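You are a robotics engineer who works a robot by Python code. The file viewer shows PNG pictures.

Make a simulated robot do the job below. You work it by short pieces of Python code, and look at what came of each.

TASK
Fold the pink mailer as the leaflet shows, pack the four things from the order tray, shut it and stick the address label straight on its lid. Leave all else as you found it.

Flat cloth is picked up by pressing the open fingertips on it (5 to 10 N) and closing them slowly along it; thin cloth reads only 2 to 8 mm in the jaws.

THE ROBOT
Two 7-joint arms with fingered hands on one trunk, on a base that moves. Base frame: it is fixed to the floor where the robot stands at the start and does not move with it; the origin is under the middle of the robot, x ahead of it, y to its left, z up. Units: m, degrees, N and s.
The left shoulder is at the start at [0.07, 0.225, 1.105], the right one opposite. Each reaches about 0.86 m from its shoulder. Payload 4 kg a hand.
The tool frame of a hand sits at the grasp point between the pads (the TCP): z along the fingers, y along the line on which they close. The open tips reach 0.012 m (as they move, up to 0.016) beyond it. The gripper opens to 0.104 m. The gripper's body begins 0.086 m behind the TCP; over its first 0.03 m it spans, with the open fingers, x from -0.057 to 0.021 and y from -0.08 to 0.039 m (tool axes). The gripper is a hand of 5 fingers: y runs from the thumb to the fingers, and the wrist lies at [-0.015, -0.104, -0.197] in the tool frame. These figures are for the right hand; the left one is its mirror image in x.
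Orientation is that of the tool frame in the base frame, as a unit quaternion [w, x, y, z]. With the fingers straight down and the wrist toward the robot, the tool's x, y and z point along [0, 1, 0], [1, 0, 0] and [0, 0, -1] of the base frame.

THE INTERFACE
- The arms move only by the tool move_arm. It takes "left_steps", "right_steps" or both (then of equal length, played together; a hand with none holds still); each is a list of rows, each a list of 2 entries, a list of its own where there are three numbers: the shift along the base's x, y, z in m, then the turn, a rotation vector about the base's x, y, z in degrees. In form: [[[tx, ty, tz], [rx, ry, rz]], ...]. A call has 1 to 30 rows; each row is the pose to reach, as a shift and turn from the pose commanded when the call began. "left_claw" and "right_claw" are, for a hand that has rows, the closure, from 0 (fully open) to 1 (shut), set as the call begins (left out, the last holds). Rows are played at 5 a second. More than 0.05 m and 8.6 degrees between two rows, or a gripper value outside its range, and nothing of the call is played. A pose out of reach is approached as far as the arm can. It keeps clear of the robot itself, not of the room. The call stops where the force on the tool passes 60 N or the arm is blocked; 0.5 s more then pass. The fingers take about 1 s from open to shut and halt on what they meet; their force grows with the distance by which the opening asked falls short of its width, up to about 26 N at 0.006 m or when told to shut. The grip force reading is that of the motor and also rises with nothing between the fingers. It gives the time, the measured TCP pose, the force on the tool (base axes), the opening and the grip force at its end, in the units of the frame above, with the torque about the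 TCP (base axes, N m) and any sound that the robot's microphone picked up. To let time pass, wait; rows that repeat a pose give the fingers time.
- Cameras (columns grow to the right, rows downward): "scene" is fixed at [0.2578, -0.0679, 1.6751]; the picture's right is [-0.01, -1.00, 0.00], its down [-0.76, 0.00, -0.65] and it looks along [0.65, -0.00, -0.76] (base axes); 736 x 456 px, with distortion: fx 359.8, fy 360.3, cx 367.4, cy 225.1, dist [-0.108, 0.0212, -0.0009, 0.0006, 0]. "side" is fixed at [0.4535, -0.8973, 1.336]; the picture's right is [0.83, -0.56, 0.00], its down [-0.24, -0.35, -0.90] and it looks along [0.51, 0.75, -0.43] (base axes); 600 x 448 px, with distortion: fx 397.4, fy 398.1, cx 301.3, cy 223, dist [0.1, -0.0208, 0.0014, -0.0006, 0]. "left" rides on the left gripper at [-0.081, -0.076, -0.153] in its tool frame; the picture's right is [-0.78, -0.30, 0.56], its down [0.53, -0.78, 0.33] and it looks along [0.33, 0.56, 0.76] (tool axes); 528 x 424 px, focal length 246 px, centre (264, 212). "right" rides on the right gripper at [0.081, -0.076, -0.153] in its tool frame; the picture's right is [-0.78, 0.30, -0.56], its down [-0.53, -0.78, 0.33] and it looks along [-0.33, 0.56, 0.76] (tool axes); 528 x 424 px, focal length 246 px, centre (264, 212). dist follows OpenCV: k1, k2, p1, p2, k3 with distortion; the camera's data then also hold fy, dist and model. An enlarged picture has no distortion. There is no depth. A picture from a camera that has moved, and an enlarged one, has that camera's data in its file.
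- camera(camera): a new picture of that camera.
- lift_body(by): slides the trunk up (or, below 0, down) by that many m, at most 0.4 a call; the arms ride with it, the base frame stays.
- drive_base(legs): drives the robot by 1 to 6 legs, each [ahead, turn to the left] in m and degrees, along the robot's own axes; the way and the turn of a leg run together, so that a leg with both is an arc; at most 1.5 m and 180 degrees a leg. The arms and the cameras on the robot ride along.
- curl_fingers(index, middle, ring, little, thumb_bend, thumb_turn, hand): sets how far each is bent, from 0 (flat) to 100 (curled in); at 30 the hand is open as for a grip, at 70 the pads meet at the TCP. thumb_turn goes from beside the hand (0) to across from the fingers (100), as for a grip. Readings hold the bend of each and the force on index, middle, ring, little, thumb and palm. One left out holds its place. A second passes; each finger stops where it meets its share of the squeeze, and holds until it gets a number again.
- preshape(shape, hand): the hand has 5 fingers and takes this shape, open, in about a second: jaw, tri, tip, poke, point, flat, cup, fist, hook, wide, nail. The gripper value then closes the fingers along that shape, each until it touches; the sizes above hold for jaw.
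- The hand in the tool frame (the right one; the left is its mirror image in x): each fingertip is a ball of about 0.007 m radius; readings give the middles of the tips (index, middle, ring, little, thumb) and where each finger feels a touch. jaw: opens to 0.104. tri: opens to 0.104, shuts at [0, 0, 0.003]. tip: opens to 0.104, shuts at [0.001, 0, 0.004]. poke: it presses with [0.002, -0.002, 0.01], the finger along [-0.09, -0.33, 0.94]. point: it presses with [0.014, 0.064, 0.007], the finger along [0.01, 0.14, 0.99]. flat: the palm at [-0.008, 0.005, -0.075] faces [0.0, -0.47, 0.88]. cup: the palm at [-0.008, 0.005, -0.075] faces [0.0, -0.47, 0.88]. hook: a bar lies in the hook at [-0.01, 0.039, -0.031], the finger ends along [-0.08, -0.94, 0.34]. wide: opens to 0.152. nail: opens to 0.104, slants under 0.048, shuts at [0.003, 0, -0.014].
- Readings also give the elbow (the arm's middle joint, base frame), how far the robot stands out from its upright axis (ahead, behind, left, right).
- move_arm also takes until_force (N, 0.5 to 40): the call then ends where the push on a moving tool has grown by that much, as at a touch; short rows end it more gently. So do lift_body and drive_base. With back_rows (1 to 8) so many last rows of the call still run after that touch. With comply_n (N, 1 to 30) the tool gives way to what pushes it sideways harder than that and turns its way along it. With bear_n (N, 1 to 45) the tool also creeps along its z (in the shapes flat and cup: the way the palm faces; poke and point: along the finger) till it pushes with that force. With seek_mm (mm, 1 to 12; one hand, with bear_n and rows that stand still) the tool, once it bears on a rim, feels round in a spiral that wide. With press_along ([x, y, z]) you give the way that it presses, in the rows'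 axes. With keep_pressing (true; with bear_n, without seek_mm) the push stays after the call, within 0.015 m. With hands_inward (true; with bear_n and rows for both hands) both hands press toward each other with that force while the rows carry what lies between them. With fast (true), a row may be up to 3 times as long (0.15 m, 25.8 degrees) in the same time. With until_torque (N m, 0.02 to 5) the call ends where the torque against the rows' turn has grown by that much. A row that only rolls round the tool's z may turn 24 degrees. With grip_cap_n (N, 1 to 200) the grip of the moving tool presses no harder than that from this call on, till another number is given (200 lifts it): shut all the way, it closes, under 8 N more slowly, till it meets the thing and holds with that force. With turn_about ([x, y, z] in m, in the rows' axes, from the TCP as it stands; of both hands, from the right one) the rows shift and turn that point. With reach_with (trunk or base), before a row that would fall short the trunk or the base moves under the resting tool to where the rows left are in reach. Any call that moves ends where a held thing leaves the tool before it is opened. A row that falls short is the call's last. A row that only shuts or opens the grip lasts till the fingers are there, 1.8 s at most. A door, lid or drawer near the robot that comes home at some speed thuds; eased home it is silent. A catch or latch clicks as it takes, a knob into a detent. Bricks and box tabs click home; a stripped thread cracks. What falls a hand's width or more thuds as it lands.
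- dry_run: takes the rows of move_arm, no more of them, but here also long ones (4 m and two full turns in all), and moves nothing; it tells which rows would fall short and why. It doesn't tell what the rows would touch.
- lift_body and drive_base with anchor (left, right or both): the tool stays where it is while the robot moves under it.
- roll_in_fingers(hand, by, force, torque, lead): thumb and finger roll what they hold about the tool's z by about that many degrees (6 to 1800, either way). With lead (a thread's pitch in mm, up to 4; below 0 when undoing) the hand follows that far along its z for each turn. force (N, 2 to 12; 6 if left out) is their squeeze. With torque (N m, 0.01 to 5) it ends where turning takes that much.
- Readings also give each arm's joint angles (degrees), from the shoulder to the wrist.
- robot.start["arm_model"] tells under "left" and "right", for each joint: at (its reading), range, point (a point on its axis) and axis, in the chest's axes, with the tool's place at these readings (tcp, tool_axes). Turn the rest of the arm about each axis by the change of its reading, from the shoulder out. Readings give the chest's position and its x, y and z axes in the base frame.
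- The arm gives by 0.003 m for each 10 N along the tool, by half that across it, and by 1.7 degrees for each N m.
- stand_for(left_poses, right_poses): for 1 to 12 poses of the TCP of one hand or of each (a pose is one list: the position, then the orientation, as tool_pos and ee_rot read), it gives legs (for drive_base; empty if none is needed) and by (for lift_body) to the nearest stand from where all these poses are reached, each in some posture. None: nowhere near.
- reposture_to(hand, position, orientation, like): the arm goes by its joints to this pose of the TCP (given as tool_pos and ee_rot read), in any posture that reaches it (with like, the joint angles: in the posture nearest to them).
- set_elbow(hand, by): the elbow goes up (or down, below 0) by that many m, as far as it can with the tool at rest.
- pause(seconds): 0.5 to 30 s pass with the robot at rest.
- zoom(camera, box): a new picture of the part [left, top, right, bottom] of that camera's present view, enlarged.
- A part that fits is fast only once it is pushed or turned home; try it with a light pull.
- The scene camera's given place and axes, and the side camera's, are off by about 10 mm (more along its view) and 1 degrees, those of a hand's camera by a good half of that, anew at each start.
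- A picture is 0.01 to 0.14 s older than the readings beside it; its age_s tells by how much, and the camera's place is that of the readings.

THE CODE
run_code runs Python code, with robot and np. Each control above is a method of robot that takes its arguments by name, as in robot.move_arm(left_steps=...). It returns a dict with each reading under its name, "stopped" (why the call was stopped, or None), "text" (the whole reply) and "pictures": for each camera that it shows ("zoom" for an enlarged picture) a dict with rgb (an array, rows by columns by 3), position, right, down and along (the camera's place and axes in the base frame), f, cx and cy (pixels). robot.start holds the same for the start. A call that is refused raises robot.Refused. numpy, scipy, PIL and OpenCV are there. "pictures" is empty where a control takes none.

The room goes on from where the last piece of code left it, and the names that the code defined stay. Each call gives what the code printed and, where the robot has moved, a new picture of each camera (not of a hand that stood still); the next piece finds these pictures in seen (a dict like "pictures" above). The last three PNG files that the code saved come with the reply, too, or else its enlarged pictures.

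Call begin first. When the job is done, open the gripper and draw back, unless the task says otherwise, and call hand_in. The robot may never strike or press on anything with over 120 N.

Request:
begin()

```text
The code runs in /workdir/runs/start0.
time: 0.0
left_tool_pos: [0.5065, 0.0911, 1.0098]
left_ee_rot: [0.0, 0.707, 0.707, 0.0]
left_contact_force: [-1.0, -0.9, -0.2]
left_ft_torque: [0.03, 0.03, -0.02]
left_width: 0.1038
left_gripper_force: 0.1
left_shape: jaw
left_bend: [30.0, 30.0, 30.0, 30.0, 30.0, 97.0]
left_finger forces: [0.0, 0.0, 0.0, 0.0, 0.0, 0.0]
left_fingertips: [[-0.0063, 0.0583, 0.0035], [0.0109, 0.0586, 0.0035], [0.0277, 0.0601, -0.0002], [0.0431, 0.0573, -0.0193], [-0.0001, -0.0602, 0.0014]]
left_joint angles: [72.7, 26.3, -49.9, 117.5, 48.5, -115.2, 63.9]
left_elbow: [0.3629, 0.3573, 1.0284]
right_tool_pos: [0.5013, -0.2694, 0.9559]
right_ee_rot: [0.0, 0.708, 0.707, -0.001]
right_contact_force: [0.2, -0.2, -0.2]
right_ft_torque: [-0.01, 0.0, 0.0]
right_width: 0.1035
right_gripper_force: 0.1
right_shape: jaw
right_bend: [30.0, 30.0, 30.0, 30.0, 30.0, 97.0]
right_finger forces: [0.0, 0.0, 0.0, 0.1, 0.0, 0.1]
right_fingertips: [[0.0059, 0.0588, 0.003], [-0.0106, 0.0589, 0.0037], [-0.0277, 0.0594, 0.0], [-0.0427, 0.0566, -0.0191], [-0.0003, -0.059, 0.002]]
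right_joint angles: [39.2, 34.0, -9.1, 124.1, 38.0, -115.0, 27.7]
right_elbow: [0.2614, -0.4084, 0.9026]
trunk travel left (down, up): [-0.6, 0.34]
robot x, y, heading: [0.0003, 0.0019, -0.3]
stands out: [0.583, 0.27, 0.433, 0.483]
chest position: [0.0, -0.0001, 1.1043]
chest axes: [[1.0, 0.0, -0.0002], [0.0, 1.0, 0.0], [0.0002, 0.0, 1.0]]
at 0 s; pictures: scene, right, left, side
```

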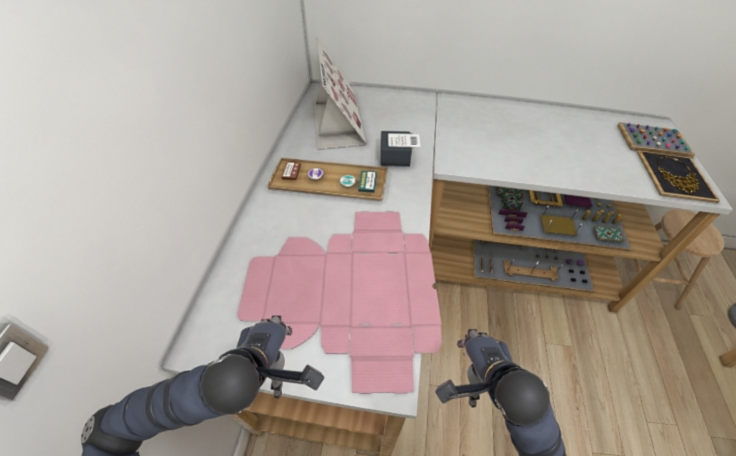

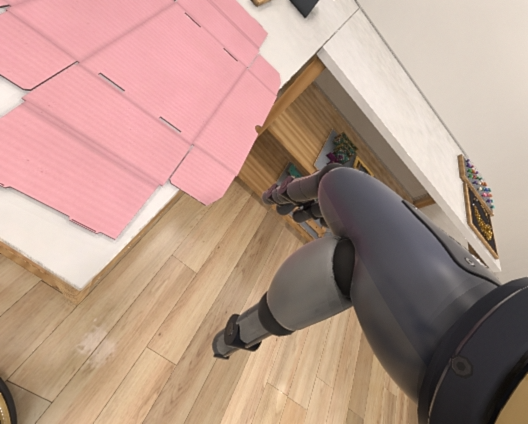

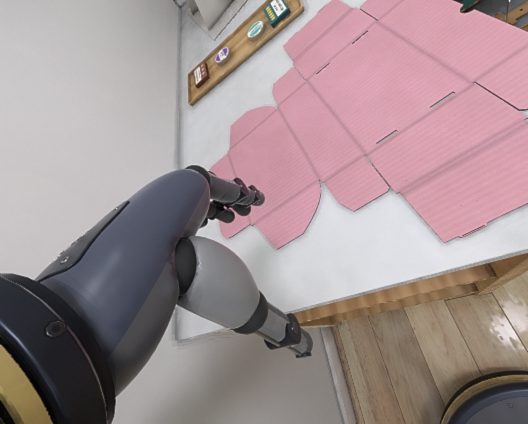

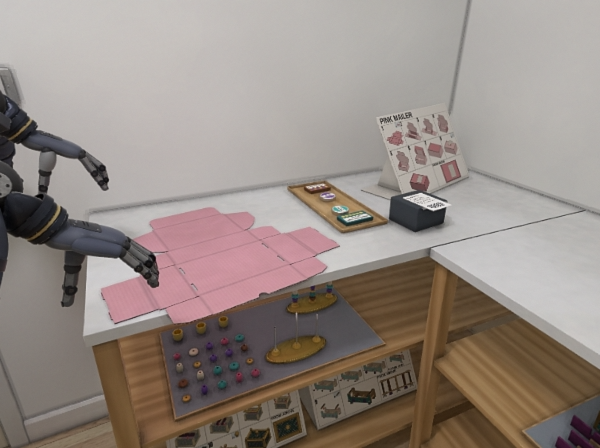

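```python
from PIL import Image
import cv2, os
def save(p,name):
    Image.fromarray(p['rgb'] if isinstance(p,dict) else p).save(name)
r=robot.zoom(camera='side',box=[370,95,480,200]); p=r['pictures']['zoom']; print(p['rgb'].shape, {k:v for k,v in p.items() if k!='rgb'}); save(p,'a.png')
r=robot.zoom(camera='scene',box=[225,195,465,405]); save(r['pictures']['zoom'],'b.png')
r=robot.zoom(camera='scene',box=[260,115,440,215]); save(r['pictures']['zoom'],'c.png')
print(robot.start.keys())
print(robot.start['arm_model'])
print({k:{a:b for a,b in v.items() if a!='rgb'} for k,v in robot.start['pictures'].items()})
```

```text
(447, 600, 3) {'position': array([ 0.4535, -0.8973,  1.336 ]), 'right': array([ 0.8293, -0.5588,  0.    ]), 'down': array([-0.2384, -0.3538, -0.9044]), 'along': array([ 0.5054,  0.75  , -0.4267]), 'f': 1711.9, 'cx': -224.5, 'cy': 544.2, 'age_s': 0.108}
dict_keys(['stopped', 'text', 'time', 'left_tool_pos', 'left_ee_rot', 'left_contact_force', 'left_ft_torque', 'left_width', 'left_gripper_force', 'left_shape', 'left_bend', 'left_finger forces', 'left_fingertips', 'left_joint angles', 'left_elbow', 'right_tool_pos', 'right_ee_rot', 'right_contact_force', 'right_ft_torque', 'right_width', 'right_gripper_force', 'right_shape', 'right_bend', 'right_finger forces', 'right_fingertips', 'right_joint angles', 'right_elbow', 'trunk travel left (down, up)', 'robot x, y, heading', 'stands out', 'chest position', 'chest axes', 'pictures', 'arm_model'])
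{'left': {'at': [72.69, 26.29, -49.92, 117.48, 48.51, -115.17, 63.92], 'range': [[-66.0, 170.0], [-23.0, 147.0], [-147.0, 147.0], [2.0, 144.0], [-164.0, 164.0], [-115.0, 115.0], [-172.0, 172.0]], 'point': [[0.0698, 0.1551, 0.0001], [0.0698, 0.2251, 0.0001], [0.1546, 0.2689, -0.0263], [0.3626, 0.3575, -0.0776], [0.3887, 0.2784, -0.0202], [0.4017, 0.107, 0.1019], [0.4348, 0.107, 0.058]], 'axis': [[0.0, -1.0, 0.0], [0.2973, 0.0, 0.9548], [-0.8561, -0.4428, 0.2666], [0.0448, -0.5774, -0.8153], [-0.0619, 0.8129, -0.5791], [-0.7172, -0.4397, -0.5406], [-0.6019, -0.0001, 0.7986]], 'slides': [False, False, False, False, False, False, False], 'tcp': [0.5062, 0.092, -0.0953], 'tool_axes': [[-0.0001, 1.0, 0.0], [1.0, 0.0001, 0.0001], [0.0001, 0.0, -1.0]]}, 'right': {'at': [39.16, 34.0, -9.07, 124.12, 37.98, -115.0, 27.74], 'range': [[-66.0, 170.0], [-23.0, 147.0], [-147.0, 147.0], [2.0, 144.0], [-164.0, 164.0], [-115.0, 115.0], [-172.0, 172.0]], 'point': [[0.0698, -0.1549, 0.0001], [0.0698, -0.2249, 0.0001], [0.1216, -0.2803, -0.0635], [0.259, -0.4069, -0.2009], [0.3152, -0.3728, -0.1239], [0.3966, -0.2839, 0.049], [0.4297, -0.2839, 0.0051]], 'axis': [[0.0, -1.0, 0.0], [-0.7752, 0.0, -0.6317], [0.5237, -0.5593, -0.6427], [-0.2267, -0.8186, 0.5277], [0.3861, 0.4219, 0.8203], [0.3715, -0.8851, 0.2803], [0.602, -0.0002, -0.7985]], 'slides': [False, False, False, False, False, False, False], 'tcp': [0.5011, -0.2689, -0.1482], 'tool_axes': [[0.0001, 1.0, -0.0001], [1.0, -0.0001, 0.0002], [0.0002, -0.0001, -1.0]]}}
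{'scene': {'position': array([ 0.2578, -0.0679,  1.6751]), 'right': array([-0.0064, -1.    ,  0.    ]), 'down': array([-0.756 ,  0.0049, -0.6545]), 'along': array([ 0.6545, -0.0042, -0.7561]), 'f': 359.8, 'cx': 367.4, 'cy': 225.1, 'fy': 360.3, 'dist': array([-0.108 ,  0.0212, -0.0009,  0.0006,  0.    ]), 'model': 'radial', 'age_s': 0.089}, 'right': {'position': array([ 0.4246, -0.1861,  1.1097]), 'right': array([ 0.2942, -0.7773,  0.556 ]), 'down': array([-0.7783, -0.5325, -0.3326]), 'along': array([ 0.5546, -0.3349, -0.7617]), 'f': 246.0, 'cx': 264.0, 'cy': 212.0, 'age_s': 0.104}, 'left': {'position': array([0.4293, 0.0114, 1.1622]), 'right': array([-0.2957, -0.7756, -0.5577]), 'down': array([-0.7767,  0.5352, -0.3325]), 'along': array([ 0.5563,  0.3347, -0.7606]), 'f': 246.0, 'cx': 264.0, 'cy': 212.0, 'age_s': 0.115}, 'side': {'position': array([ 0.4535, -0.8973,  1.336 ]), 'right': array([ 0.8293, -0.5588,  0.    ]), 'down': array([-0.2384, -0.3538, -0.9044]), 'along': array([ 0.5054,  0.75  , -0.4267]), 'f': 397.4, 'cx': 301.3, 'cy': 223.0, 'fy': 398.1, 'dist': array([ 0.1   , -0.0208,  0.0014, -0.0006,  0.    ]), 'model': 'radial', 'age_s': 0.108}}
at 0 s; pictures: a.png, b.png, c.png
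```

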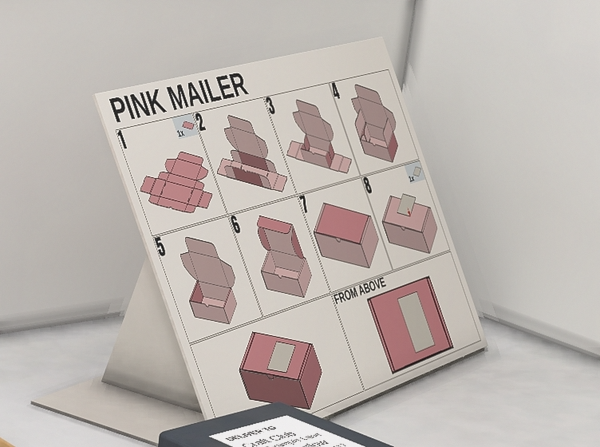

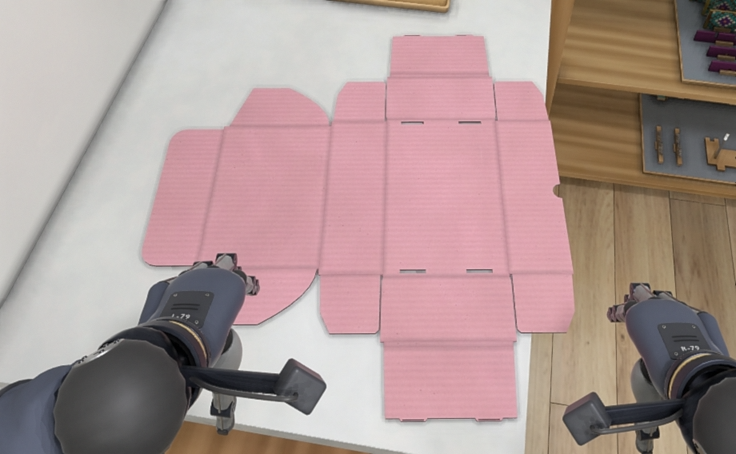

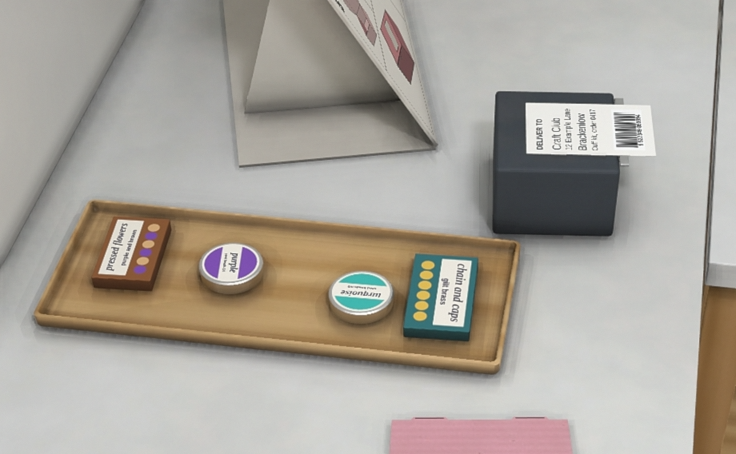

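```python
def Z(cam,box,name=None):
    r=robot.zoom(camera=cam,box=list(box)); p=r['pictures']['zoom']
    if name: save(p,name)
    return p
def Zup(cam,box,name,s=2):
    p=Z(cam,box)
    im=cv2.resize(p['rgb'],None,fx=s,fy=s,interpolation=cv2.INTER_CUBIC); save(im,name); return p
Zup('side',[388,108,452,156],'a.png')
Zup('side',[393,128,457,176],'b.png')
Zup('side',[398,148,462,196],'c.png')
```

```text
at 0 s; pictures: a.png, b.png, c.png
```

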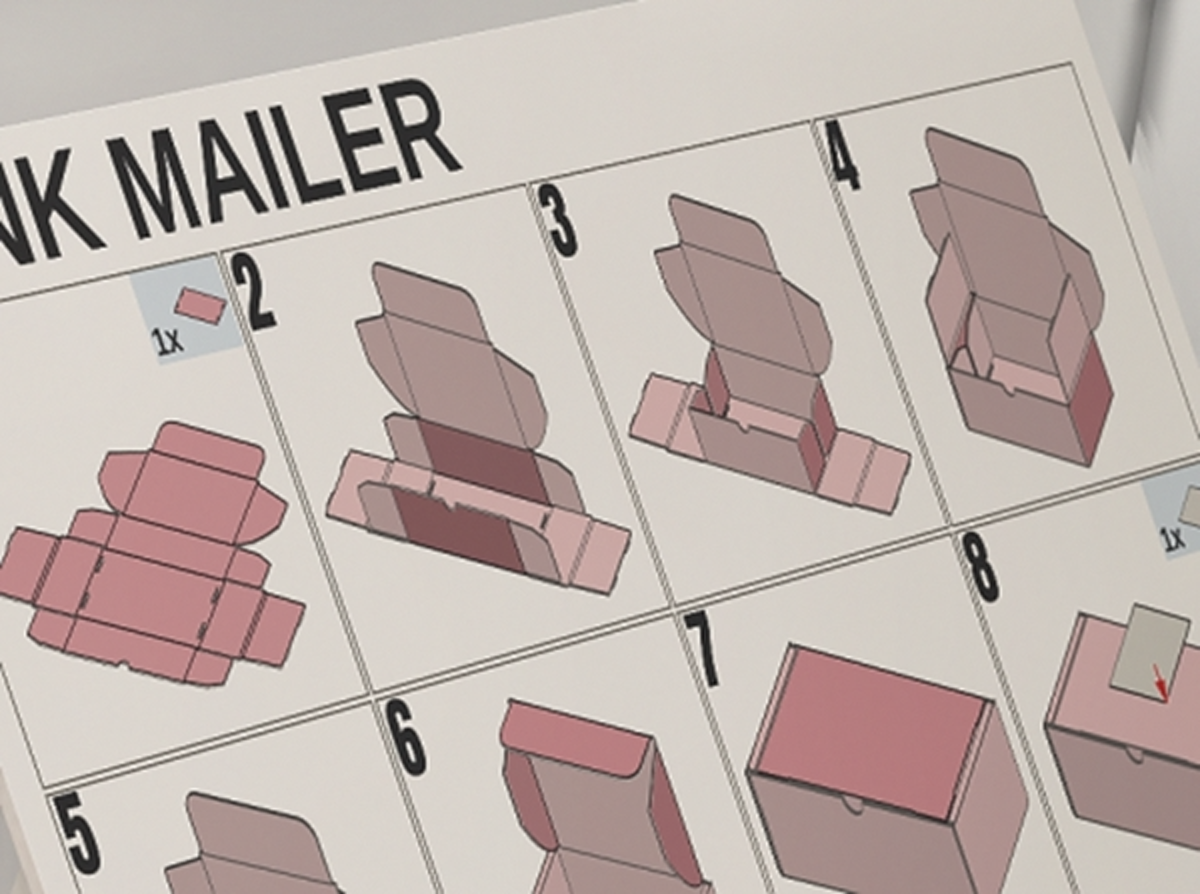

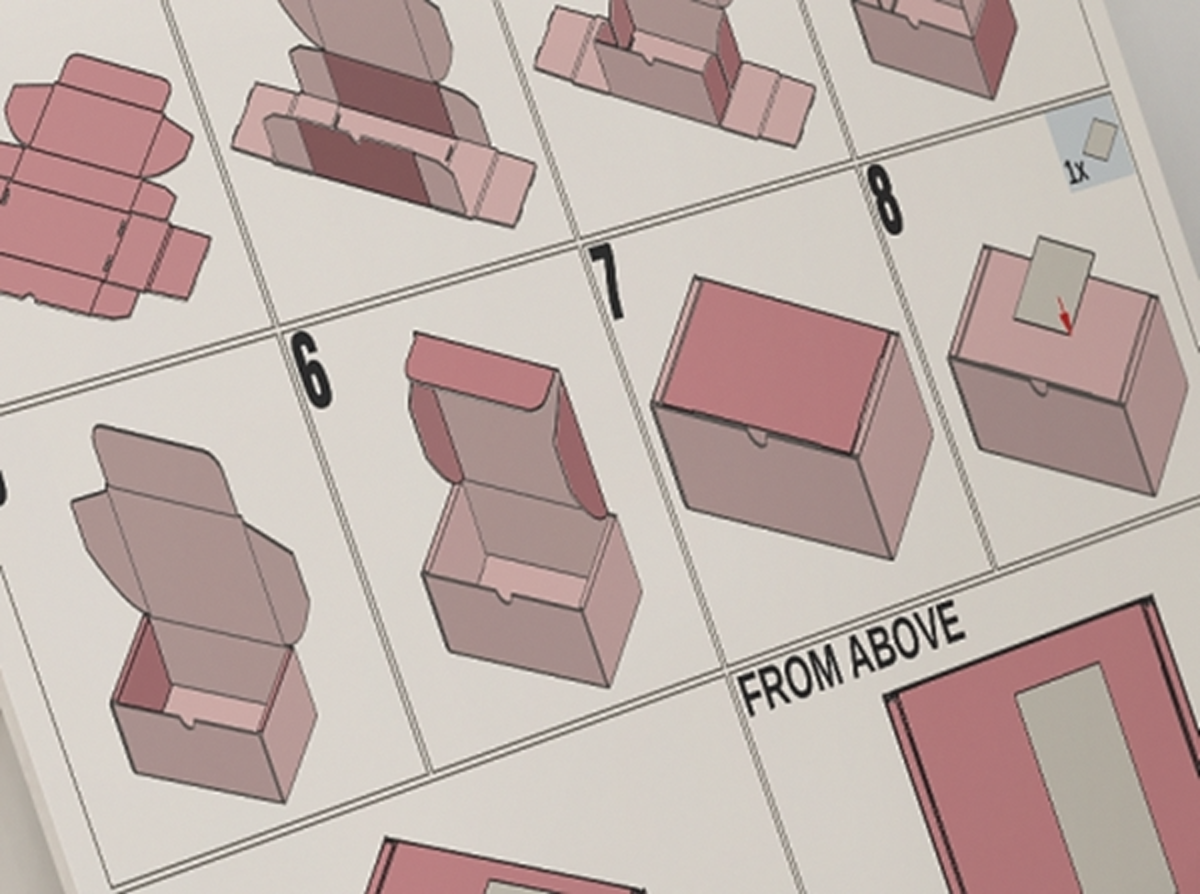

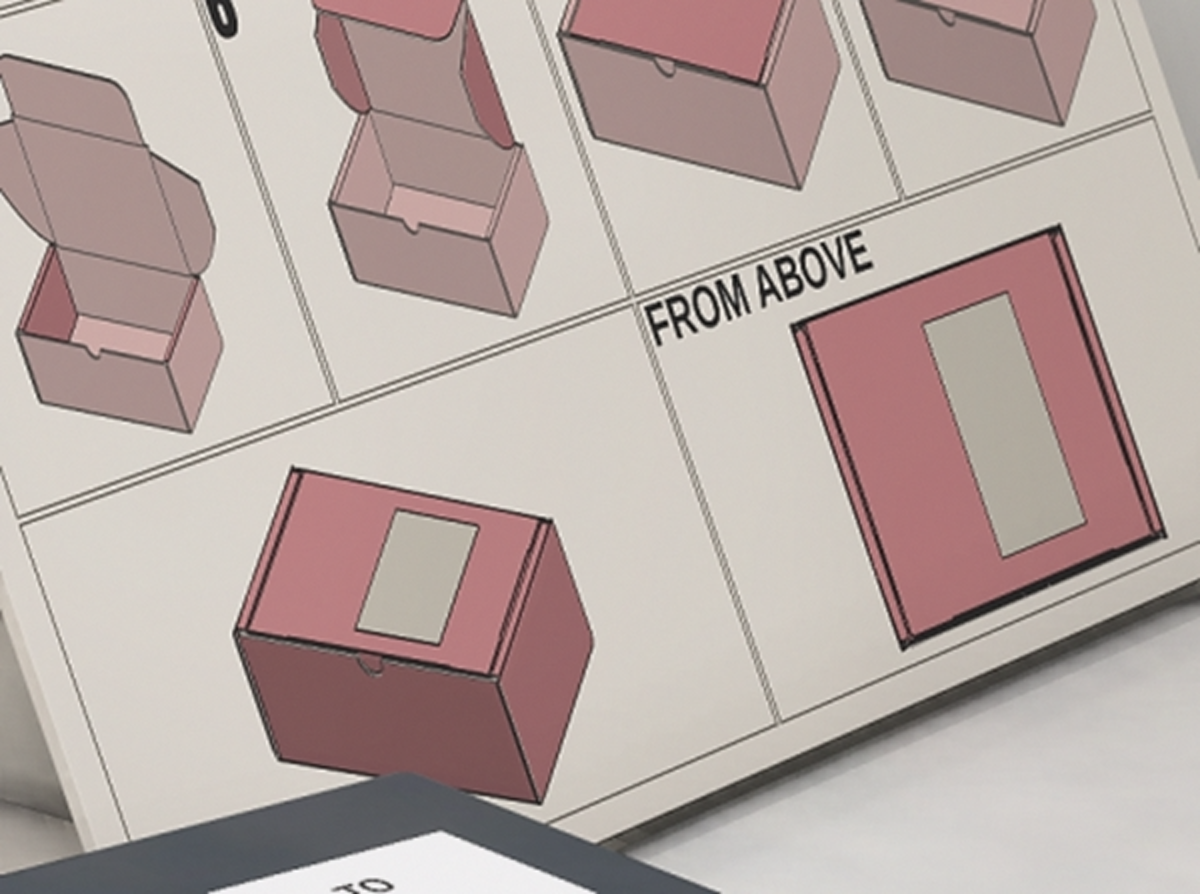

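```python
def ray(p,u,v):
    if 'dist' in p and p.get('dist') is not None:
        K=np.array([[p['f'],0,p['cx']],[0,p.get('fy',p['f']),p['cy']],[0,0,1.]])
        xy=cv2.undistortPoints(np.array([[[u,v]]],float),K,np.array(p['dist'],float))[0,0]
    else:
        xy=np.array([(u-p['cx'])/p['f'],(v-p['cy'])/p['f']])
    d=xy[0]*np.array(p['right'])+xy[1]*np.array(p['down'])+np.array(p['along'])
    return np.array(p['position'],float),d/np.linalg.norm(d)
def onz(p,u,v,z):
    o,d=ray(p,u,v); return o+d*(z-o[2])/d[2]
def tri(*obs):
    A=np.zeros((3,3));b=np.zeros(3);R=[]
    for p,u,v in obs:
        o,d=ray(p,u,v);M=np.eye(3)-np.outer(d,d);A+=M;b+=M@o;R.append((o,M))
    x=np.linalg.solve(A,b)
    return x,[round(float(np.linalg.norm(M@(x-o))),4) for o,M in R]
def proj(p,X):
    X=np.atleast_2d(np.array(X,float))-np.array(p['position'])
    c=np.stack([X@np.array(p['right']),X@np.array(p['down']),X@np.array(p['along'])],1)
    x=c[:,0]/c[:,2];y=c[:,1]/c[:,2]
    if p.get('dist') is not None:
        k1,k2,p1,p2,k3=p['dist'];r2=x*x+y*y;s=1+k1*r2+k2*r2**2+k3*r2**3
        x,y=x*s+2*p1*x*y+p2*(r2+2*x*x),y*s+p1*(r2+2*y*y)+2*p2*x*y
    return np.stack([x*p['f']+p['cx'],y*p.get('fy',p['f'])+p['cy']],1)
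np.set_printoptions(precision=4,suppress=True,linewidth=150)
S0=Z('scene',[225,195,465,405],'a.png')
D0=Z('side',[90,180,350,340],'b.png')
L0=Z('left',[200,0,528,260],'c.png')
print(S0['rgb'].shape,D0['rgb'].shape,L0['rgb'].shape)
```

```text
(454, 736, 3) (447, 600, 3) (424, 528, 3)
at 0 s; pictures: a.png, b.png, c.png
```

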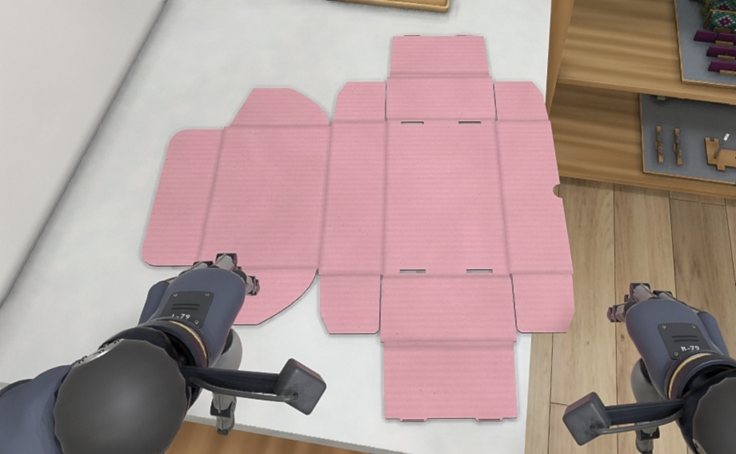

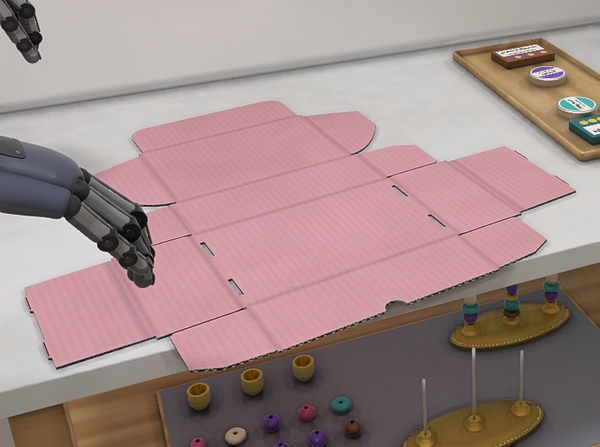

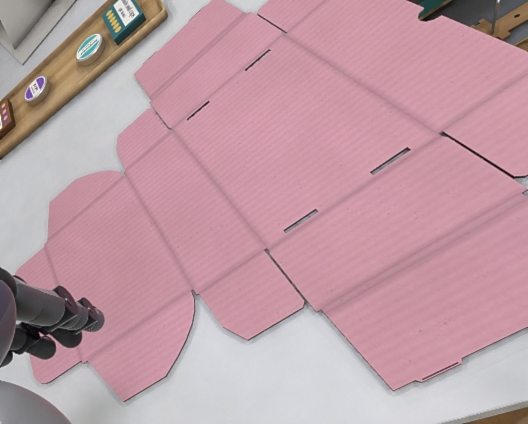

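```python
S=[(412,122.5),(470,122),(412,270.5),(479,270.5)]
D=[(400,190),(437,220),(207,249),(236,287)]
L=[(198,110),(258,60),(300,220),(390,160)]
for s,d,l in zip(S,D,L):
    print(tri((S0,*s),(D0,*d)),tri((S0,*s),(L0,*l)),tri((D0,*d),(L0,*l)))
R0=Z('right',[0,0,330,265],'a.png')
print(robot.start['pictures']['right']['position'],R0['position'])
```

```text
(array([ 0.8925, -0.0641,  0.8233]), [0.0063, 0.0063]) (array([ 0.8815, -0.0656,  0.8261]), [0.0021, 0.0021]) (array([ 0.8927, -0.068 ,  0.824 ]), [0.0059, 0.0059])
(array([ 0.892 , -0.1463,  0.8241]), [0.0061, 0.0061]) (array([ 0.8841, -0.147 ,  0.8229]), [0.0016, 0.0016]) (array([ 0.8921, -0.149 ,  0.8237]), [0.0064, 0.0064])
(array([ 0.6684, -0.0633,  0.8234]), [0.006, 0.006]) (array([ 0.6564, -0.0637,  0.8342]), [0.0004, 0.0004]) (array([ 0.6689, -0.0662,  0.8246]), [0.0052, 0.0052])
(array([ 0.6683, -0.145 ,  0.8232]), [0.0063, 0.0063]) (array([ 0.6591, -0.1444,  0.8284]), [0.0002, 0.0002]) (array([ 0.6689, -0.1471,  0.8241]), [0.0055, 0.0055])
[ 0.4246 -0.1861  1.1097] [ 0.4246 -0.1861  1.1097]
at 0 s; pictures: a.png
```

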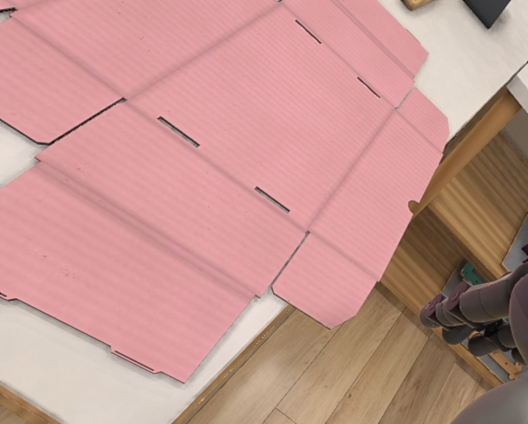

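```python
def ortho(p,z,x0,x1,y0,y1,s=1500,grid=0.05,name=None):
    # picture: up = +x, left = +y
    H=int((x1-x0)*s);W=int((y1-y0)*s)
    xs=x1-(np.arange(H)+.5)/s; ys=y1-(np.arange(W)+.5)/s
    X,Y=np.meshgrid(xs,ys,indexing='ij')
    uv=proj(p,np.stack([X.ravel(),Y.ravel(),np.full(X.size,z)],1)).astype(np.float32)
    im=cv2.remap(p['rgb'],uv[:,0].reshape(H,W),uv[:,1].reshape(H,W),cv2.INTER_CUBIC)
    im=np.ascontiguousarray(im)
    if grid:
        for x in np.arange(np.ceil(x0/grid)*grid,x1,grid):
            r=int((x1-x)*s); cv2.line(im,(0,r),(12,r),(0,0,255),1); cv2.putText(im,'%.2f'%x,(14,r+4),0,0.4,(0,0,255),1)
            for y in np.arange(np.ceil(y0/grid)*grid,y1,grid):
                c=int((y1-y)*s); cv2.circle(im,(c,r),1,(0,0,255),-1)
        for y in np.arange(np.ceil(y0/grid)*grid,y1,grid):
            c=int((y1-y)*s); cv2.line(im,(c,0),(c,12),(0,0,255),1); cv2.putText(im,'%.2f'%y,(c-15,24),0,0.4,(0,0,255),1)
    if name: save(im,name)
    return im
ortho(S0,0.826,0.44,1.12,-0.32,0.36,name='a.png');
ortho(robot.start['pictures']['scene'],0.823,0.35,1.9,-0.6,0.6,s=700,grid=0.1,name='b.png');
```

```text
at 0 s; pictures: a.png, b.png
```

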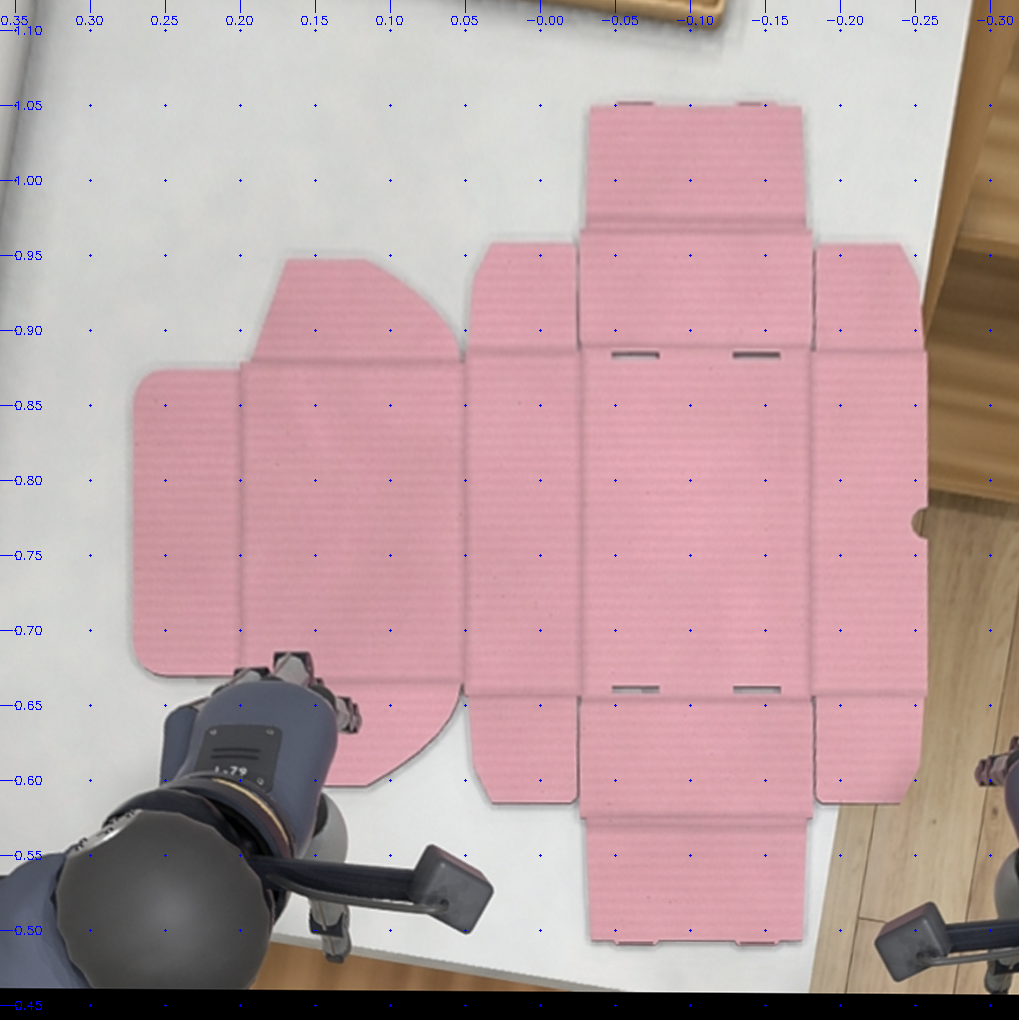

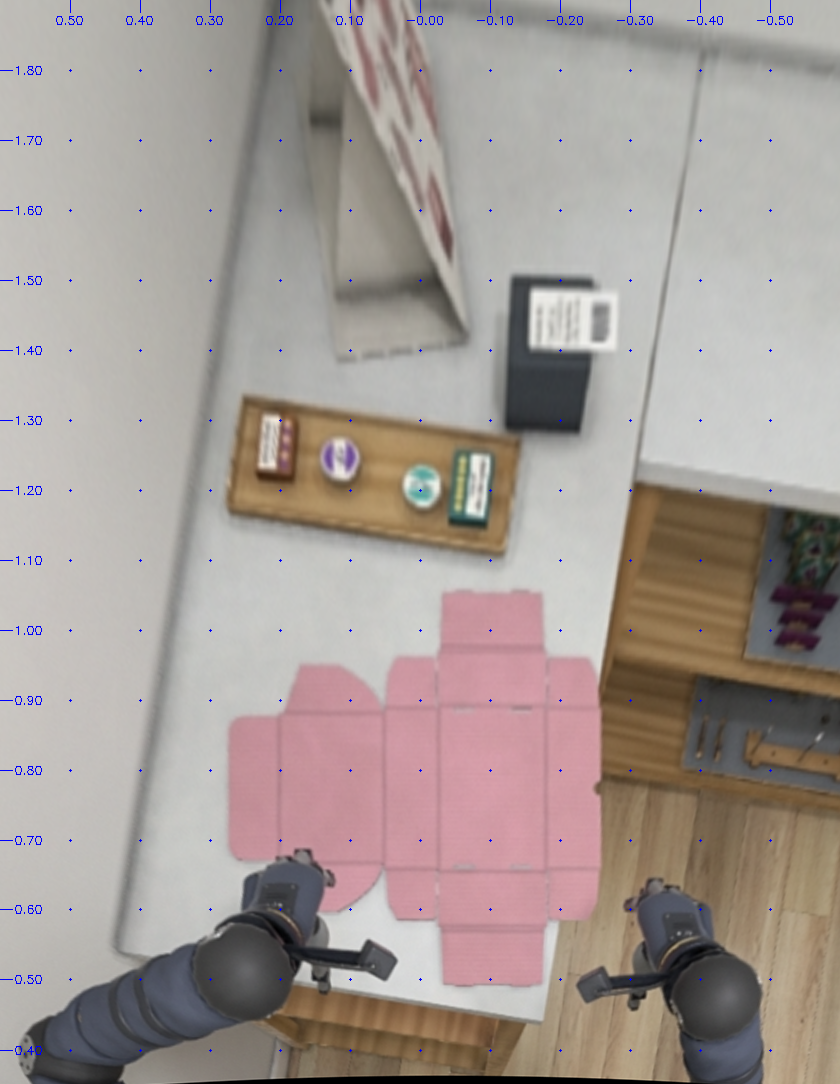

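```python
import time
from scipy.spatial.transform import Rotation as Rot, Slerp
r=robot.lift_body(by=0.15); print(r['text'])
p=robot.camera(camera='scene')['pictures']['scene']; print(p['position'])
FT={}
for b in [0,15,30,45,60,70,85,100]:
    r=robot.curl_fingers(hand='right',index=b,middle=b,ring=b,little=b,thumb_bend=0,thumb_turn=0)
    FT[b]=np.array(r['right_fingertips']); print(b,r['right_bend'],r['right_fingertips'])
r=robot.curl_fingers(hand='right',index=0,middle=0,ring=0,little=0)
for tt in [0,50,100]:
  for tb in [0,30,70,100]:
    r=robot.curl_fingers(hand='right',thumb_bend=tb,thumb_turn=tt); print(tt,tb,r['right_bend'],r['right_fingertips'][4])
r=robot.preshape(hand='right',shape='jaw')
```

```text
time: 2.4
left_tool_pos: [0.5063, 0.0919, 1.1578]
left_ee_rot: [0.0, 0.707, 0.707, 0.0]
left_contact_force: [0.0, 0.1, -0.7]
left_ft_torque: [0.01, 0.01, -0.02]
left_width: 0.1038
left_gripper_force: 0.0
left_shape: jaw
left_bend: [30.0, 30.0, 30.0, 30.0, 30.0, 97.0]
left_finger forces: [0.0, 0.1, 0.1, 0.0, 0.0, 0.0]
left_fingertips: [[-0.0063, 0.0583, 0.0035], [0.0109, 0.0586, 0.0035], [0.0277, 0.0601, -0.0002], [0.0431, 0.0573, -0.0193], [-0.0001, -0.0602, 0.0014]]
left_joint angles: [72.6, 26.3, -49.9, 117.5, 48.5, -115.2, 63.9]
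left_elbow: [0.364, 0.3571, 1.1774]
right_tool_pos: [0.502, -0.2695, 1.1058]
right_ee_rot: [0.0, 0.708, 0.707, -0.001]
right_contact_force: [0.4, 0.2, 0.8]
right_ft_torque: [-0.02, 0.02, 0.02]
right_width: 0.1035
right_gripper_force: 0.0
right_shape: jaw
right_bend: [30.0, 30.0, 30.0, 30.0, 30.0, 97.0]
right_finger forces: [0.0, 0.1, 0.1, 0.1, 0.0, 0.1]
right_fingertips: [[0.0059, 0.0588, 0.003], [-0.0106, 0.0589, 0.0037], [-0.0277, 0.0594, 0.0], [-0.0427, 0.0566, -0.0191], [-0.0003, -0.059, 0.002]]
right_joint angles: [39.1, 34.0, -9.0, 124.1, 38.0, -115.0, 27.7]
right_elbow: [0.2584, -0.4066, 1.056]
trunk travel left (down, up): [-0.75, 0.19]
robot x, y, heading: [0.0003, 0.0019, -0.3]
stands out: [0.583, 0.27, 0.433, 0.483]
chest position: [0.001, -0.0005, 1.2547]
chest axes: [[1.0, 0.0, -0.0005], [0.0, 1.0, 0.0001], [0.0005, -0.0001, 1.0]]
[ 0.2578 -0.0679  1.6751]
0 [21.0, 6.0, 1.0, 21.0, 5.0, 65.0] [[0.0089, 0.07, -0.0017], [-0.0112, 0.0974, -0.0129], [-0.033, 0.0967, -0.0238], [-0.0484, 0.0635, -0.0235], [0.0488, -0.0772, -0.0164]]
15 [16.0, 15.0, 15.0, 17.0, 9.0, 27.0] [[0.0087, 0.0751, -0.0062], [-0.01, 0.0855, -0.0041], [-0.0299, 0.0802, -0.0093], [-0.0482, 0.065, -0.0248], [0.0932, -0.061, -0.0545]]
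30 [29.0, 30.0, 30.0, 30.0, 6.0, 0.0] [[0.0056, 0.0607, 0.0017], [-0.0114, 0.06, 0.0034], [-0.0277, 0.0587, 0.0002], [-0.0443, 0.057, -0.0196], [0.1074, -0.0439, -0.0888]]
45 [41.0, 45.0, 45.0, 44.0, 6.0, 0.0] [[0.0069, 0.0435, 0.0052], [-0.011, 0.0405, 0.0033], [-0.0294, 0.0397, -0.0005], [-0.0432, 0.0412, -0.0111], [0.1074, -0.0439, -0.0888]]
60 [60.0, 60.0, 60.0, 50.0, 6.0, 0.0] [[0.007, 0.0201, 0.0047], [-0.0119, 0.0206, 0.0043], [-0.0264, 0.0211, 0.0011], [-0.0429, 0.0346, -0.0112], [0.1074, -0.0439, -0.0888]]
70 [70.0, 70.0, 70.0, 65.0, 6.0, 0.0] [[0.0054, 0.0069, 0.0047], [-0.0113, 0.0075, 0.0038], [-0.0278, 0.0079, -0.0004], [-0.0415, 0.0149, -0.0114], [0.1074, -0.0439, -0.0888]]
85 [78.0, 81.0, 81.0, 75.0, 5.0, 0.0] [[0.0053, -0.0102, -0.0087], [-0.0101, -0.0133, -0.0176], [-0.0261, -0.0146, -0.0199], [-0.0407, -0.0039, -0.0181], [0.1069, -0.043, -0.0894]]
100 [85.0, 93.0, 93.0, 86.0, 5.0, 0.0] [[0.0039, -0.017, -0.0267], [-0.0101, -0.0181, -0.0444], [-0.023, -0.0209, -0.049], [-0.0316, -0.0189, -0.037], [0.1069, -0.043, -0.0894]]
0 0 [12.0, 23.0, 30.0, 23.0, 5.0, 0.0] [0.1065, -0.045, -0.0884]
0 30 [0.0, 5.0, 6.0, 3.0, 29.0, 1.0] [0.1086, -0.0283, -0.08]
0 70 [0.0, 0.0, 0.0, 0.0, 34.0, 15.0] [0.0922, 0.0137, -0.0596]
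0 100 [0.0, 0.0, 0.0, 0.0, 96.0, 27.0] [0.0582, 0.0396, -0.0496]
50 0 [0.0, 0.0, 0.0, 0.0, 6.0, 43.0] [0.0737, -0.065, -0.0275]
50 30 [0.0, 0.0, 0.0, 0.0, 30.0, 50.0] [0.0709, -0.0555, -0.0208]
50 70 [0.0, 0.0, 0.0, 0.0, 32.0, 49.0] [0.0642, -0.0199, -0.01]
50 100 [0.0, 0.0, 0.0, 0.0, 97.0, 24.0] [0.0366, 0.0343, -0.0335]
100 0 [0.0, 0.0, 0.0, 0.0, 4.0, 47.0] [0.0662, -0.0709, -0.0259]
100 30 [0.0, 0.0, 0.0, 0.0, 31.0, 91.0] [0.0061, -0.0594, 0.0027]
100 70 [0.0, 0.0, 0.0, 0.0, 32.0, 100.0] [-0.0023, -0.0163, 0.0049]
100 100 [0.0, 0.0, 0.0, 0.0, 80.0, 83.0] [0.0049, 0.0178, -0.0055]
at 30 s; pictures: scene, right, left, side
```

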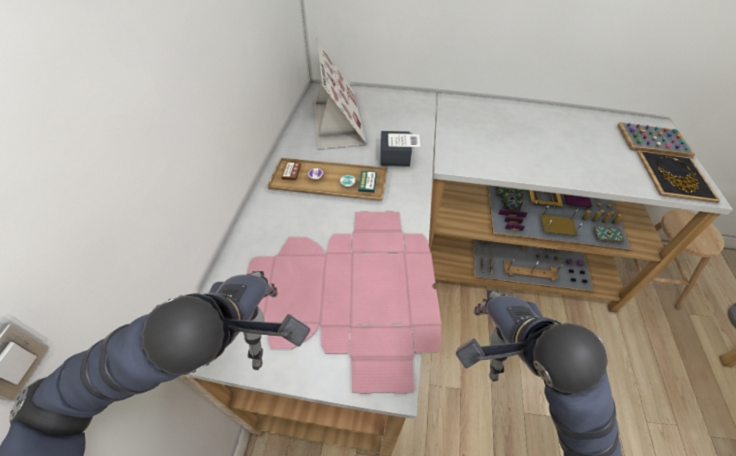

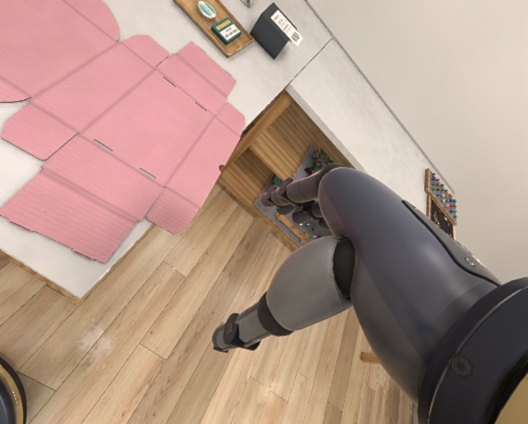

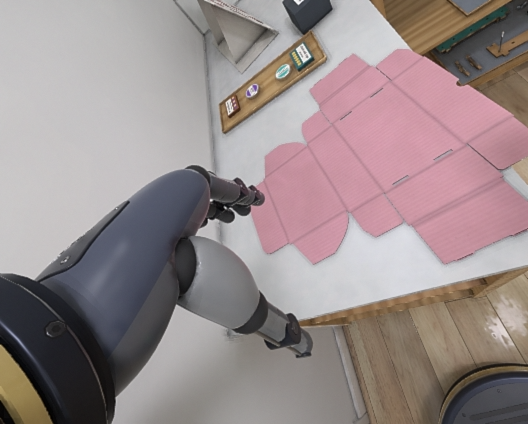

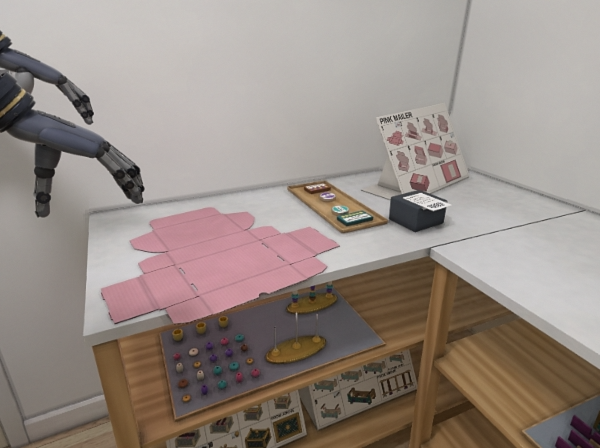

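```python
ST={}
def upd(r):
    ST.update({k:v for k,v in r.items() if k!='pictures'}); return r
def q2R(q): return Rot.from_quat([q[1],q[2],q[3],q[0]])
def R2q(R):
    q=R.as_quat(); return [float(q[3]),float(q[0]),float(q[1]),float(q[2])]
def meas(h): return np.array(ST[h+'_tool_pos']),q2R(ST[h+'_ee_rot'])
upd(robot.pause(seconds=0.5))
CMD={h:meas(h) for h in('left','right')}
def sync(h=None):
    for k in ([h] if h else ['left','right']): CMD[k]=meas(k)
def tips(h):
    p,R=meas(h); return p+R.apply(np.array(ST[h+'_fingertips']))
def Rax(z=None,y=None,x=None):
    # first given of (z,y) exact
    z=np.array(z,float); z/=np.linalg.norm(z)
    if y is not None:
        y=np.array(y,float); y-=z*(y@z); y/=np.linalg.norm(y); x=np.cross(y,z)
    else:
        x=np.array(x,float); x-=z*(x@z); x/=np.linalg.norm(x); y=np.cross(z,x)
    return Rot.from_matrix(np.stack([x,y,z],1))
def rv(ax,deg):
    ax={'x':[1,0,0],'y':[0,1,0],'z':[0,0,1]}.get(ax,ax) if isinstance(ax,str) else ax
    ax=np.array(ax,float); return Rot.from_rotvec(ax/np.linalg.norm(ax)*np.radians(deg))
DOWN=Rax(z=[0,0,-1],y=[1,0,0])
def brief(h=None):
    for k in ([h] if h else ['left','right']):
        p,R=meas(k)
        print(k,'pos',p,'err',np.round((p-CMD[k][0])*1000,1),'aerr %.1f'%np.degrees((R*CMD[k][1].inv()).magnitude()),'F',ST[k+'_contact_force'],'w',ST[k+'_width'],'ff',ST[k+'_finger forces'],'q',ST[k+'_joint angles'])
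def dens(P0,wps,step,astep):
    out=[];cur=P0
    for w in wps:
        n=max(1,int(np.ceil(max(np.linalg.norm(w[0]-cur[0])/step,np.degrees((w[1]*cur[1].inv()).magnitude())/astep)-1e-9)))
        out+=interp(cur,w,n);cur=w
    return out
def interp(a,b,n):
    d=(b[1]*a[1].inv()).as_rotvec()
    return [(a[0]+(b[0]-a[0])*t,Rot.from_rotvec(d*t)*a[1]) for t in np.arange(1,n+1)/n]
def rows(h,poses):
    p0,R0=CMD[h]
    return [[[float(v) for v in (p-p0)],[float(v) for v in np.degrees((R*R0.inv()).as_rotvec())]] for p,R in poses]
def norm_wps(h,w):
    if w is None: return None
    if isinstance(w,tuple): w=[w]
    out=[];cur=CMD[h]
    for p,R in w:
        cur=(cur[0] if p is None else np.array(p,float),cur[1] if R is None else R); out.append(cur)
    return out
def plan(left=None,right=None,step=0.03,astep=7):
    W={h:norm_wps(h,w) for h,w in(('left',left),('right',right)) if w is not None}
    m=max(len(w) for w in W.values())
    for h in W: W[h]+=[W[h][-1]]*(m-len(W[h]))
    P={h:[] for h in W};cur={h:CMD[h] for h in W}
    for i in range(m):
        n=max(len(dens(cur[h],[W[h][i]],step,astep)) for h in W)
        for h in W: P[h]+=interp(cur[h],W[h][i],n);cur[h]=W[h][i]
    return P
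def mv(left=None,right=None,step=0.03,astep=7,quiet=False,**kw):
    P=plan(left,right,step,astep);N=len(next(iter(P.values())))
    r=None
    for i in range(0,N,30):
        a={h+'_steps':rows(h,P[h][i:i+30]) for h in P}
        r=upd(robot.move_arm(**a,**kw))
        for h in P: CMD[h]=P[h][i:i+30][-1]
        extra=[l for l in r['text'].split('\n') if not l.startswith(('time:','left_','right_','trunk travel','robot x','stands out','chest '))]
        if extra and (not quiet or r['stopped']): print('   >>',' | '.join(extra))
        if r['stopped'] or 'bear_n' in kw or 'comply_n' in kw:
            if r['stopped']: print('STOPPED',r['stopped'])
            for h in P: sync(h)
            if r['stopped']: break
    if not quiet:
        for h in P: brief(h)
    return r
def dry(left=None,right=None):
    a={h+'_steps':rows(h,norm_wps(h,w)) for h,w in(('left',left),('right',right)) if w is not None}
    r=robot.dry_run(**a); return r['text']
def shape(h,s): return upd(robot.preshape(hand=h,shape=s))
def curl(h,**k): return upd(robot.curl_fingers(hand=h,**k))
def cam(c): return robot.camera(camera=c)['pictures'][c]
def zat(c,X,half,name=None,base=None):
    p=base or cam(c); u,v=proj(p,X)[0]; H,W=p['rgb'].shape[:2]
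    hw=half*p['f']/np.linalg.norm(np.array(X)-p['position']); hh=hw*H/W
    u=min(max(u,hw),W-hw);v=min(max(v,hh),H-hh)
    return Z(c,[int(max(0,u-hw)),int(max(0,v-hh)),int(min(W,u+hw)),int(min(H,v+hh))],name)
Rt=rv('z',-27)*DOWN
r=mv(right=([0.72,-0.42,1.0],Rt))
ims=[]
for s in ['jaw','poke','point','flat','fist','hook','nail','tip','wide']:
    shape('right',s); upd(robot.pause(seconds=1)); print(s,ST['right_bend'],ST['right_fingertips'])
    p=zat('side',meas('right')[0]+np.array([-0.02,0,0.06]),0.2); im=p['rgb'].copy(); cv2.putText(im,s,(10,30),0,1,(255,0,0),2); ims.append(cv2.resize(im,(500,372)))
save(np.vstack([np.hstack(ims[i:i+3]) for i in(0,3,6)]),'a.png')
```

```text
>> right joints allow a turn about the tool's z of: [60.0, -60.0]
right pos [ 0.7199 -0.4184  1.0003] err [-0.1  1.6  0.3] aerr 0.4 F [0.2, -0.3, -0.4] w 0.0991 ff [0.0, 0.0, 0.0, 0.0, 0.1, 0.0] q [57.1, 30.8, -24.5, 59.3, 21.6, -76.0, 28.6]
jaw [31.0, 30.0, 30.0, 31.0, 8.0, 97.0] [[0.006, 0.0573, 0.0025], [-0.0108, 0.0592, 0.0041], [-0.0278, 0.0594, 0.0001], [-0.0427, 0.0571, -0.0194], [-0.0003, -0.0592, 0.001]]
poke [71.0, 93.0, 95.0, 96.0, 100.0, 100.0] [[0.0036, 0.0015, 0.0031], [-0.009, -0.0042, -0.0469], [-0.0253, -0.0069, -0.0556], [-0.0368, -0.0078, -0.0608], [0.0066, -0.0025, -0.0406]]
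point [29.0, 100.0, 100.0, 100.0, 98.0, 87.0] [[0.0146, 0.0635, 0.0002], [-0.0101, -0.007, -0.0574], [-0.0253, -0.0095, -0.0626], [-0.037, -0.01, -0.0672], [0.018, 0.0313, -0.0272]]
flat [0.0, 1.0, 0.0, 0.0, 70.0, 0.0] [[0.0119, 0.0959, -0.0247], [-0.0107, 0.1059, -0.0186], [-0.0323, 0.0965, -0.024], [-0.0548, 0.076, -0.0362], [0.0387, 0.0569, -0.0472]]
fist [100.0, 100.0, 100.0, 100.0, 85.0, 85.0] [[0.0047, -0.0048, -0.0584], [-0.0093, -0.0072, -0.0587], [-0.0248, -0.0101, -0.0631], [-0.0375, -0.0093, -0.0669], [0.0204, 0.0174, -0.0187]]
hook [59.0, 53.0, 58.0, 68.0, 74.0, 14.0] [[0.0083, 0.0332, -0.0157], [-0.0103, 0.0372, -0.0096], [-0.0274, 0.0314, -0.0171], [-0.047, 0.0209, -0.0301], [0.0501, 0.0478, -0.0414]]
nail [32.0, 93.0, 95.0, 96.0, 30.0, 97.0] [[-0.0003, 0.0578, 0.0028], [-0.0091, -0.0047, -0.047], [-0.0252, -0.0068, -0.0547], [-0.0368, -0.0076, -0.0618], [-0.0003, -0.0586, 0.002]]
tip [32.0, 93.0, 95.0, 96.0, 30.0, 97.0] [[-0.0003, 0.0578, 0.0028], [-0.0091, -0.0047, -0.047], [-0.0252, -0.0068, -0.0547], [-0.0368, -0.0076, -0.0618], [-0.0003, -0.0586, 0.002]]
wide [14.0, 16.0, 13.0, 0.0, 0.0, 100.0] [[0.0047, 0.0813, -0.0144], [-0.0113, 0.0827, -0.0128], [-0.0278, 0.0841, -0.0165], [-0.0459, 0.0773, -0.0375], [-0.0002, -0.0841, -0.0152]]
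at 55 s; pictures: scene, right, side, a.png
```

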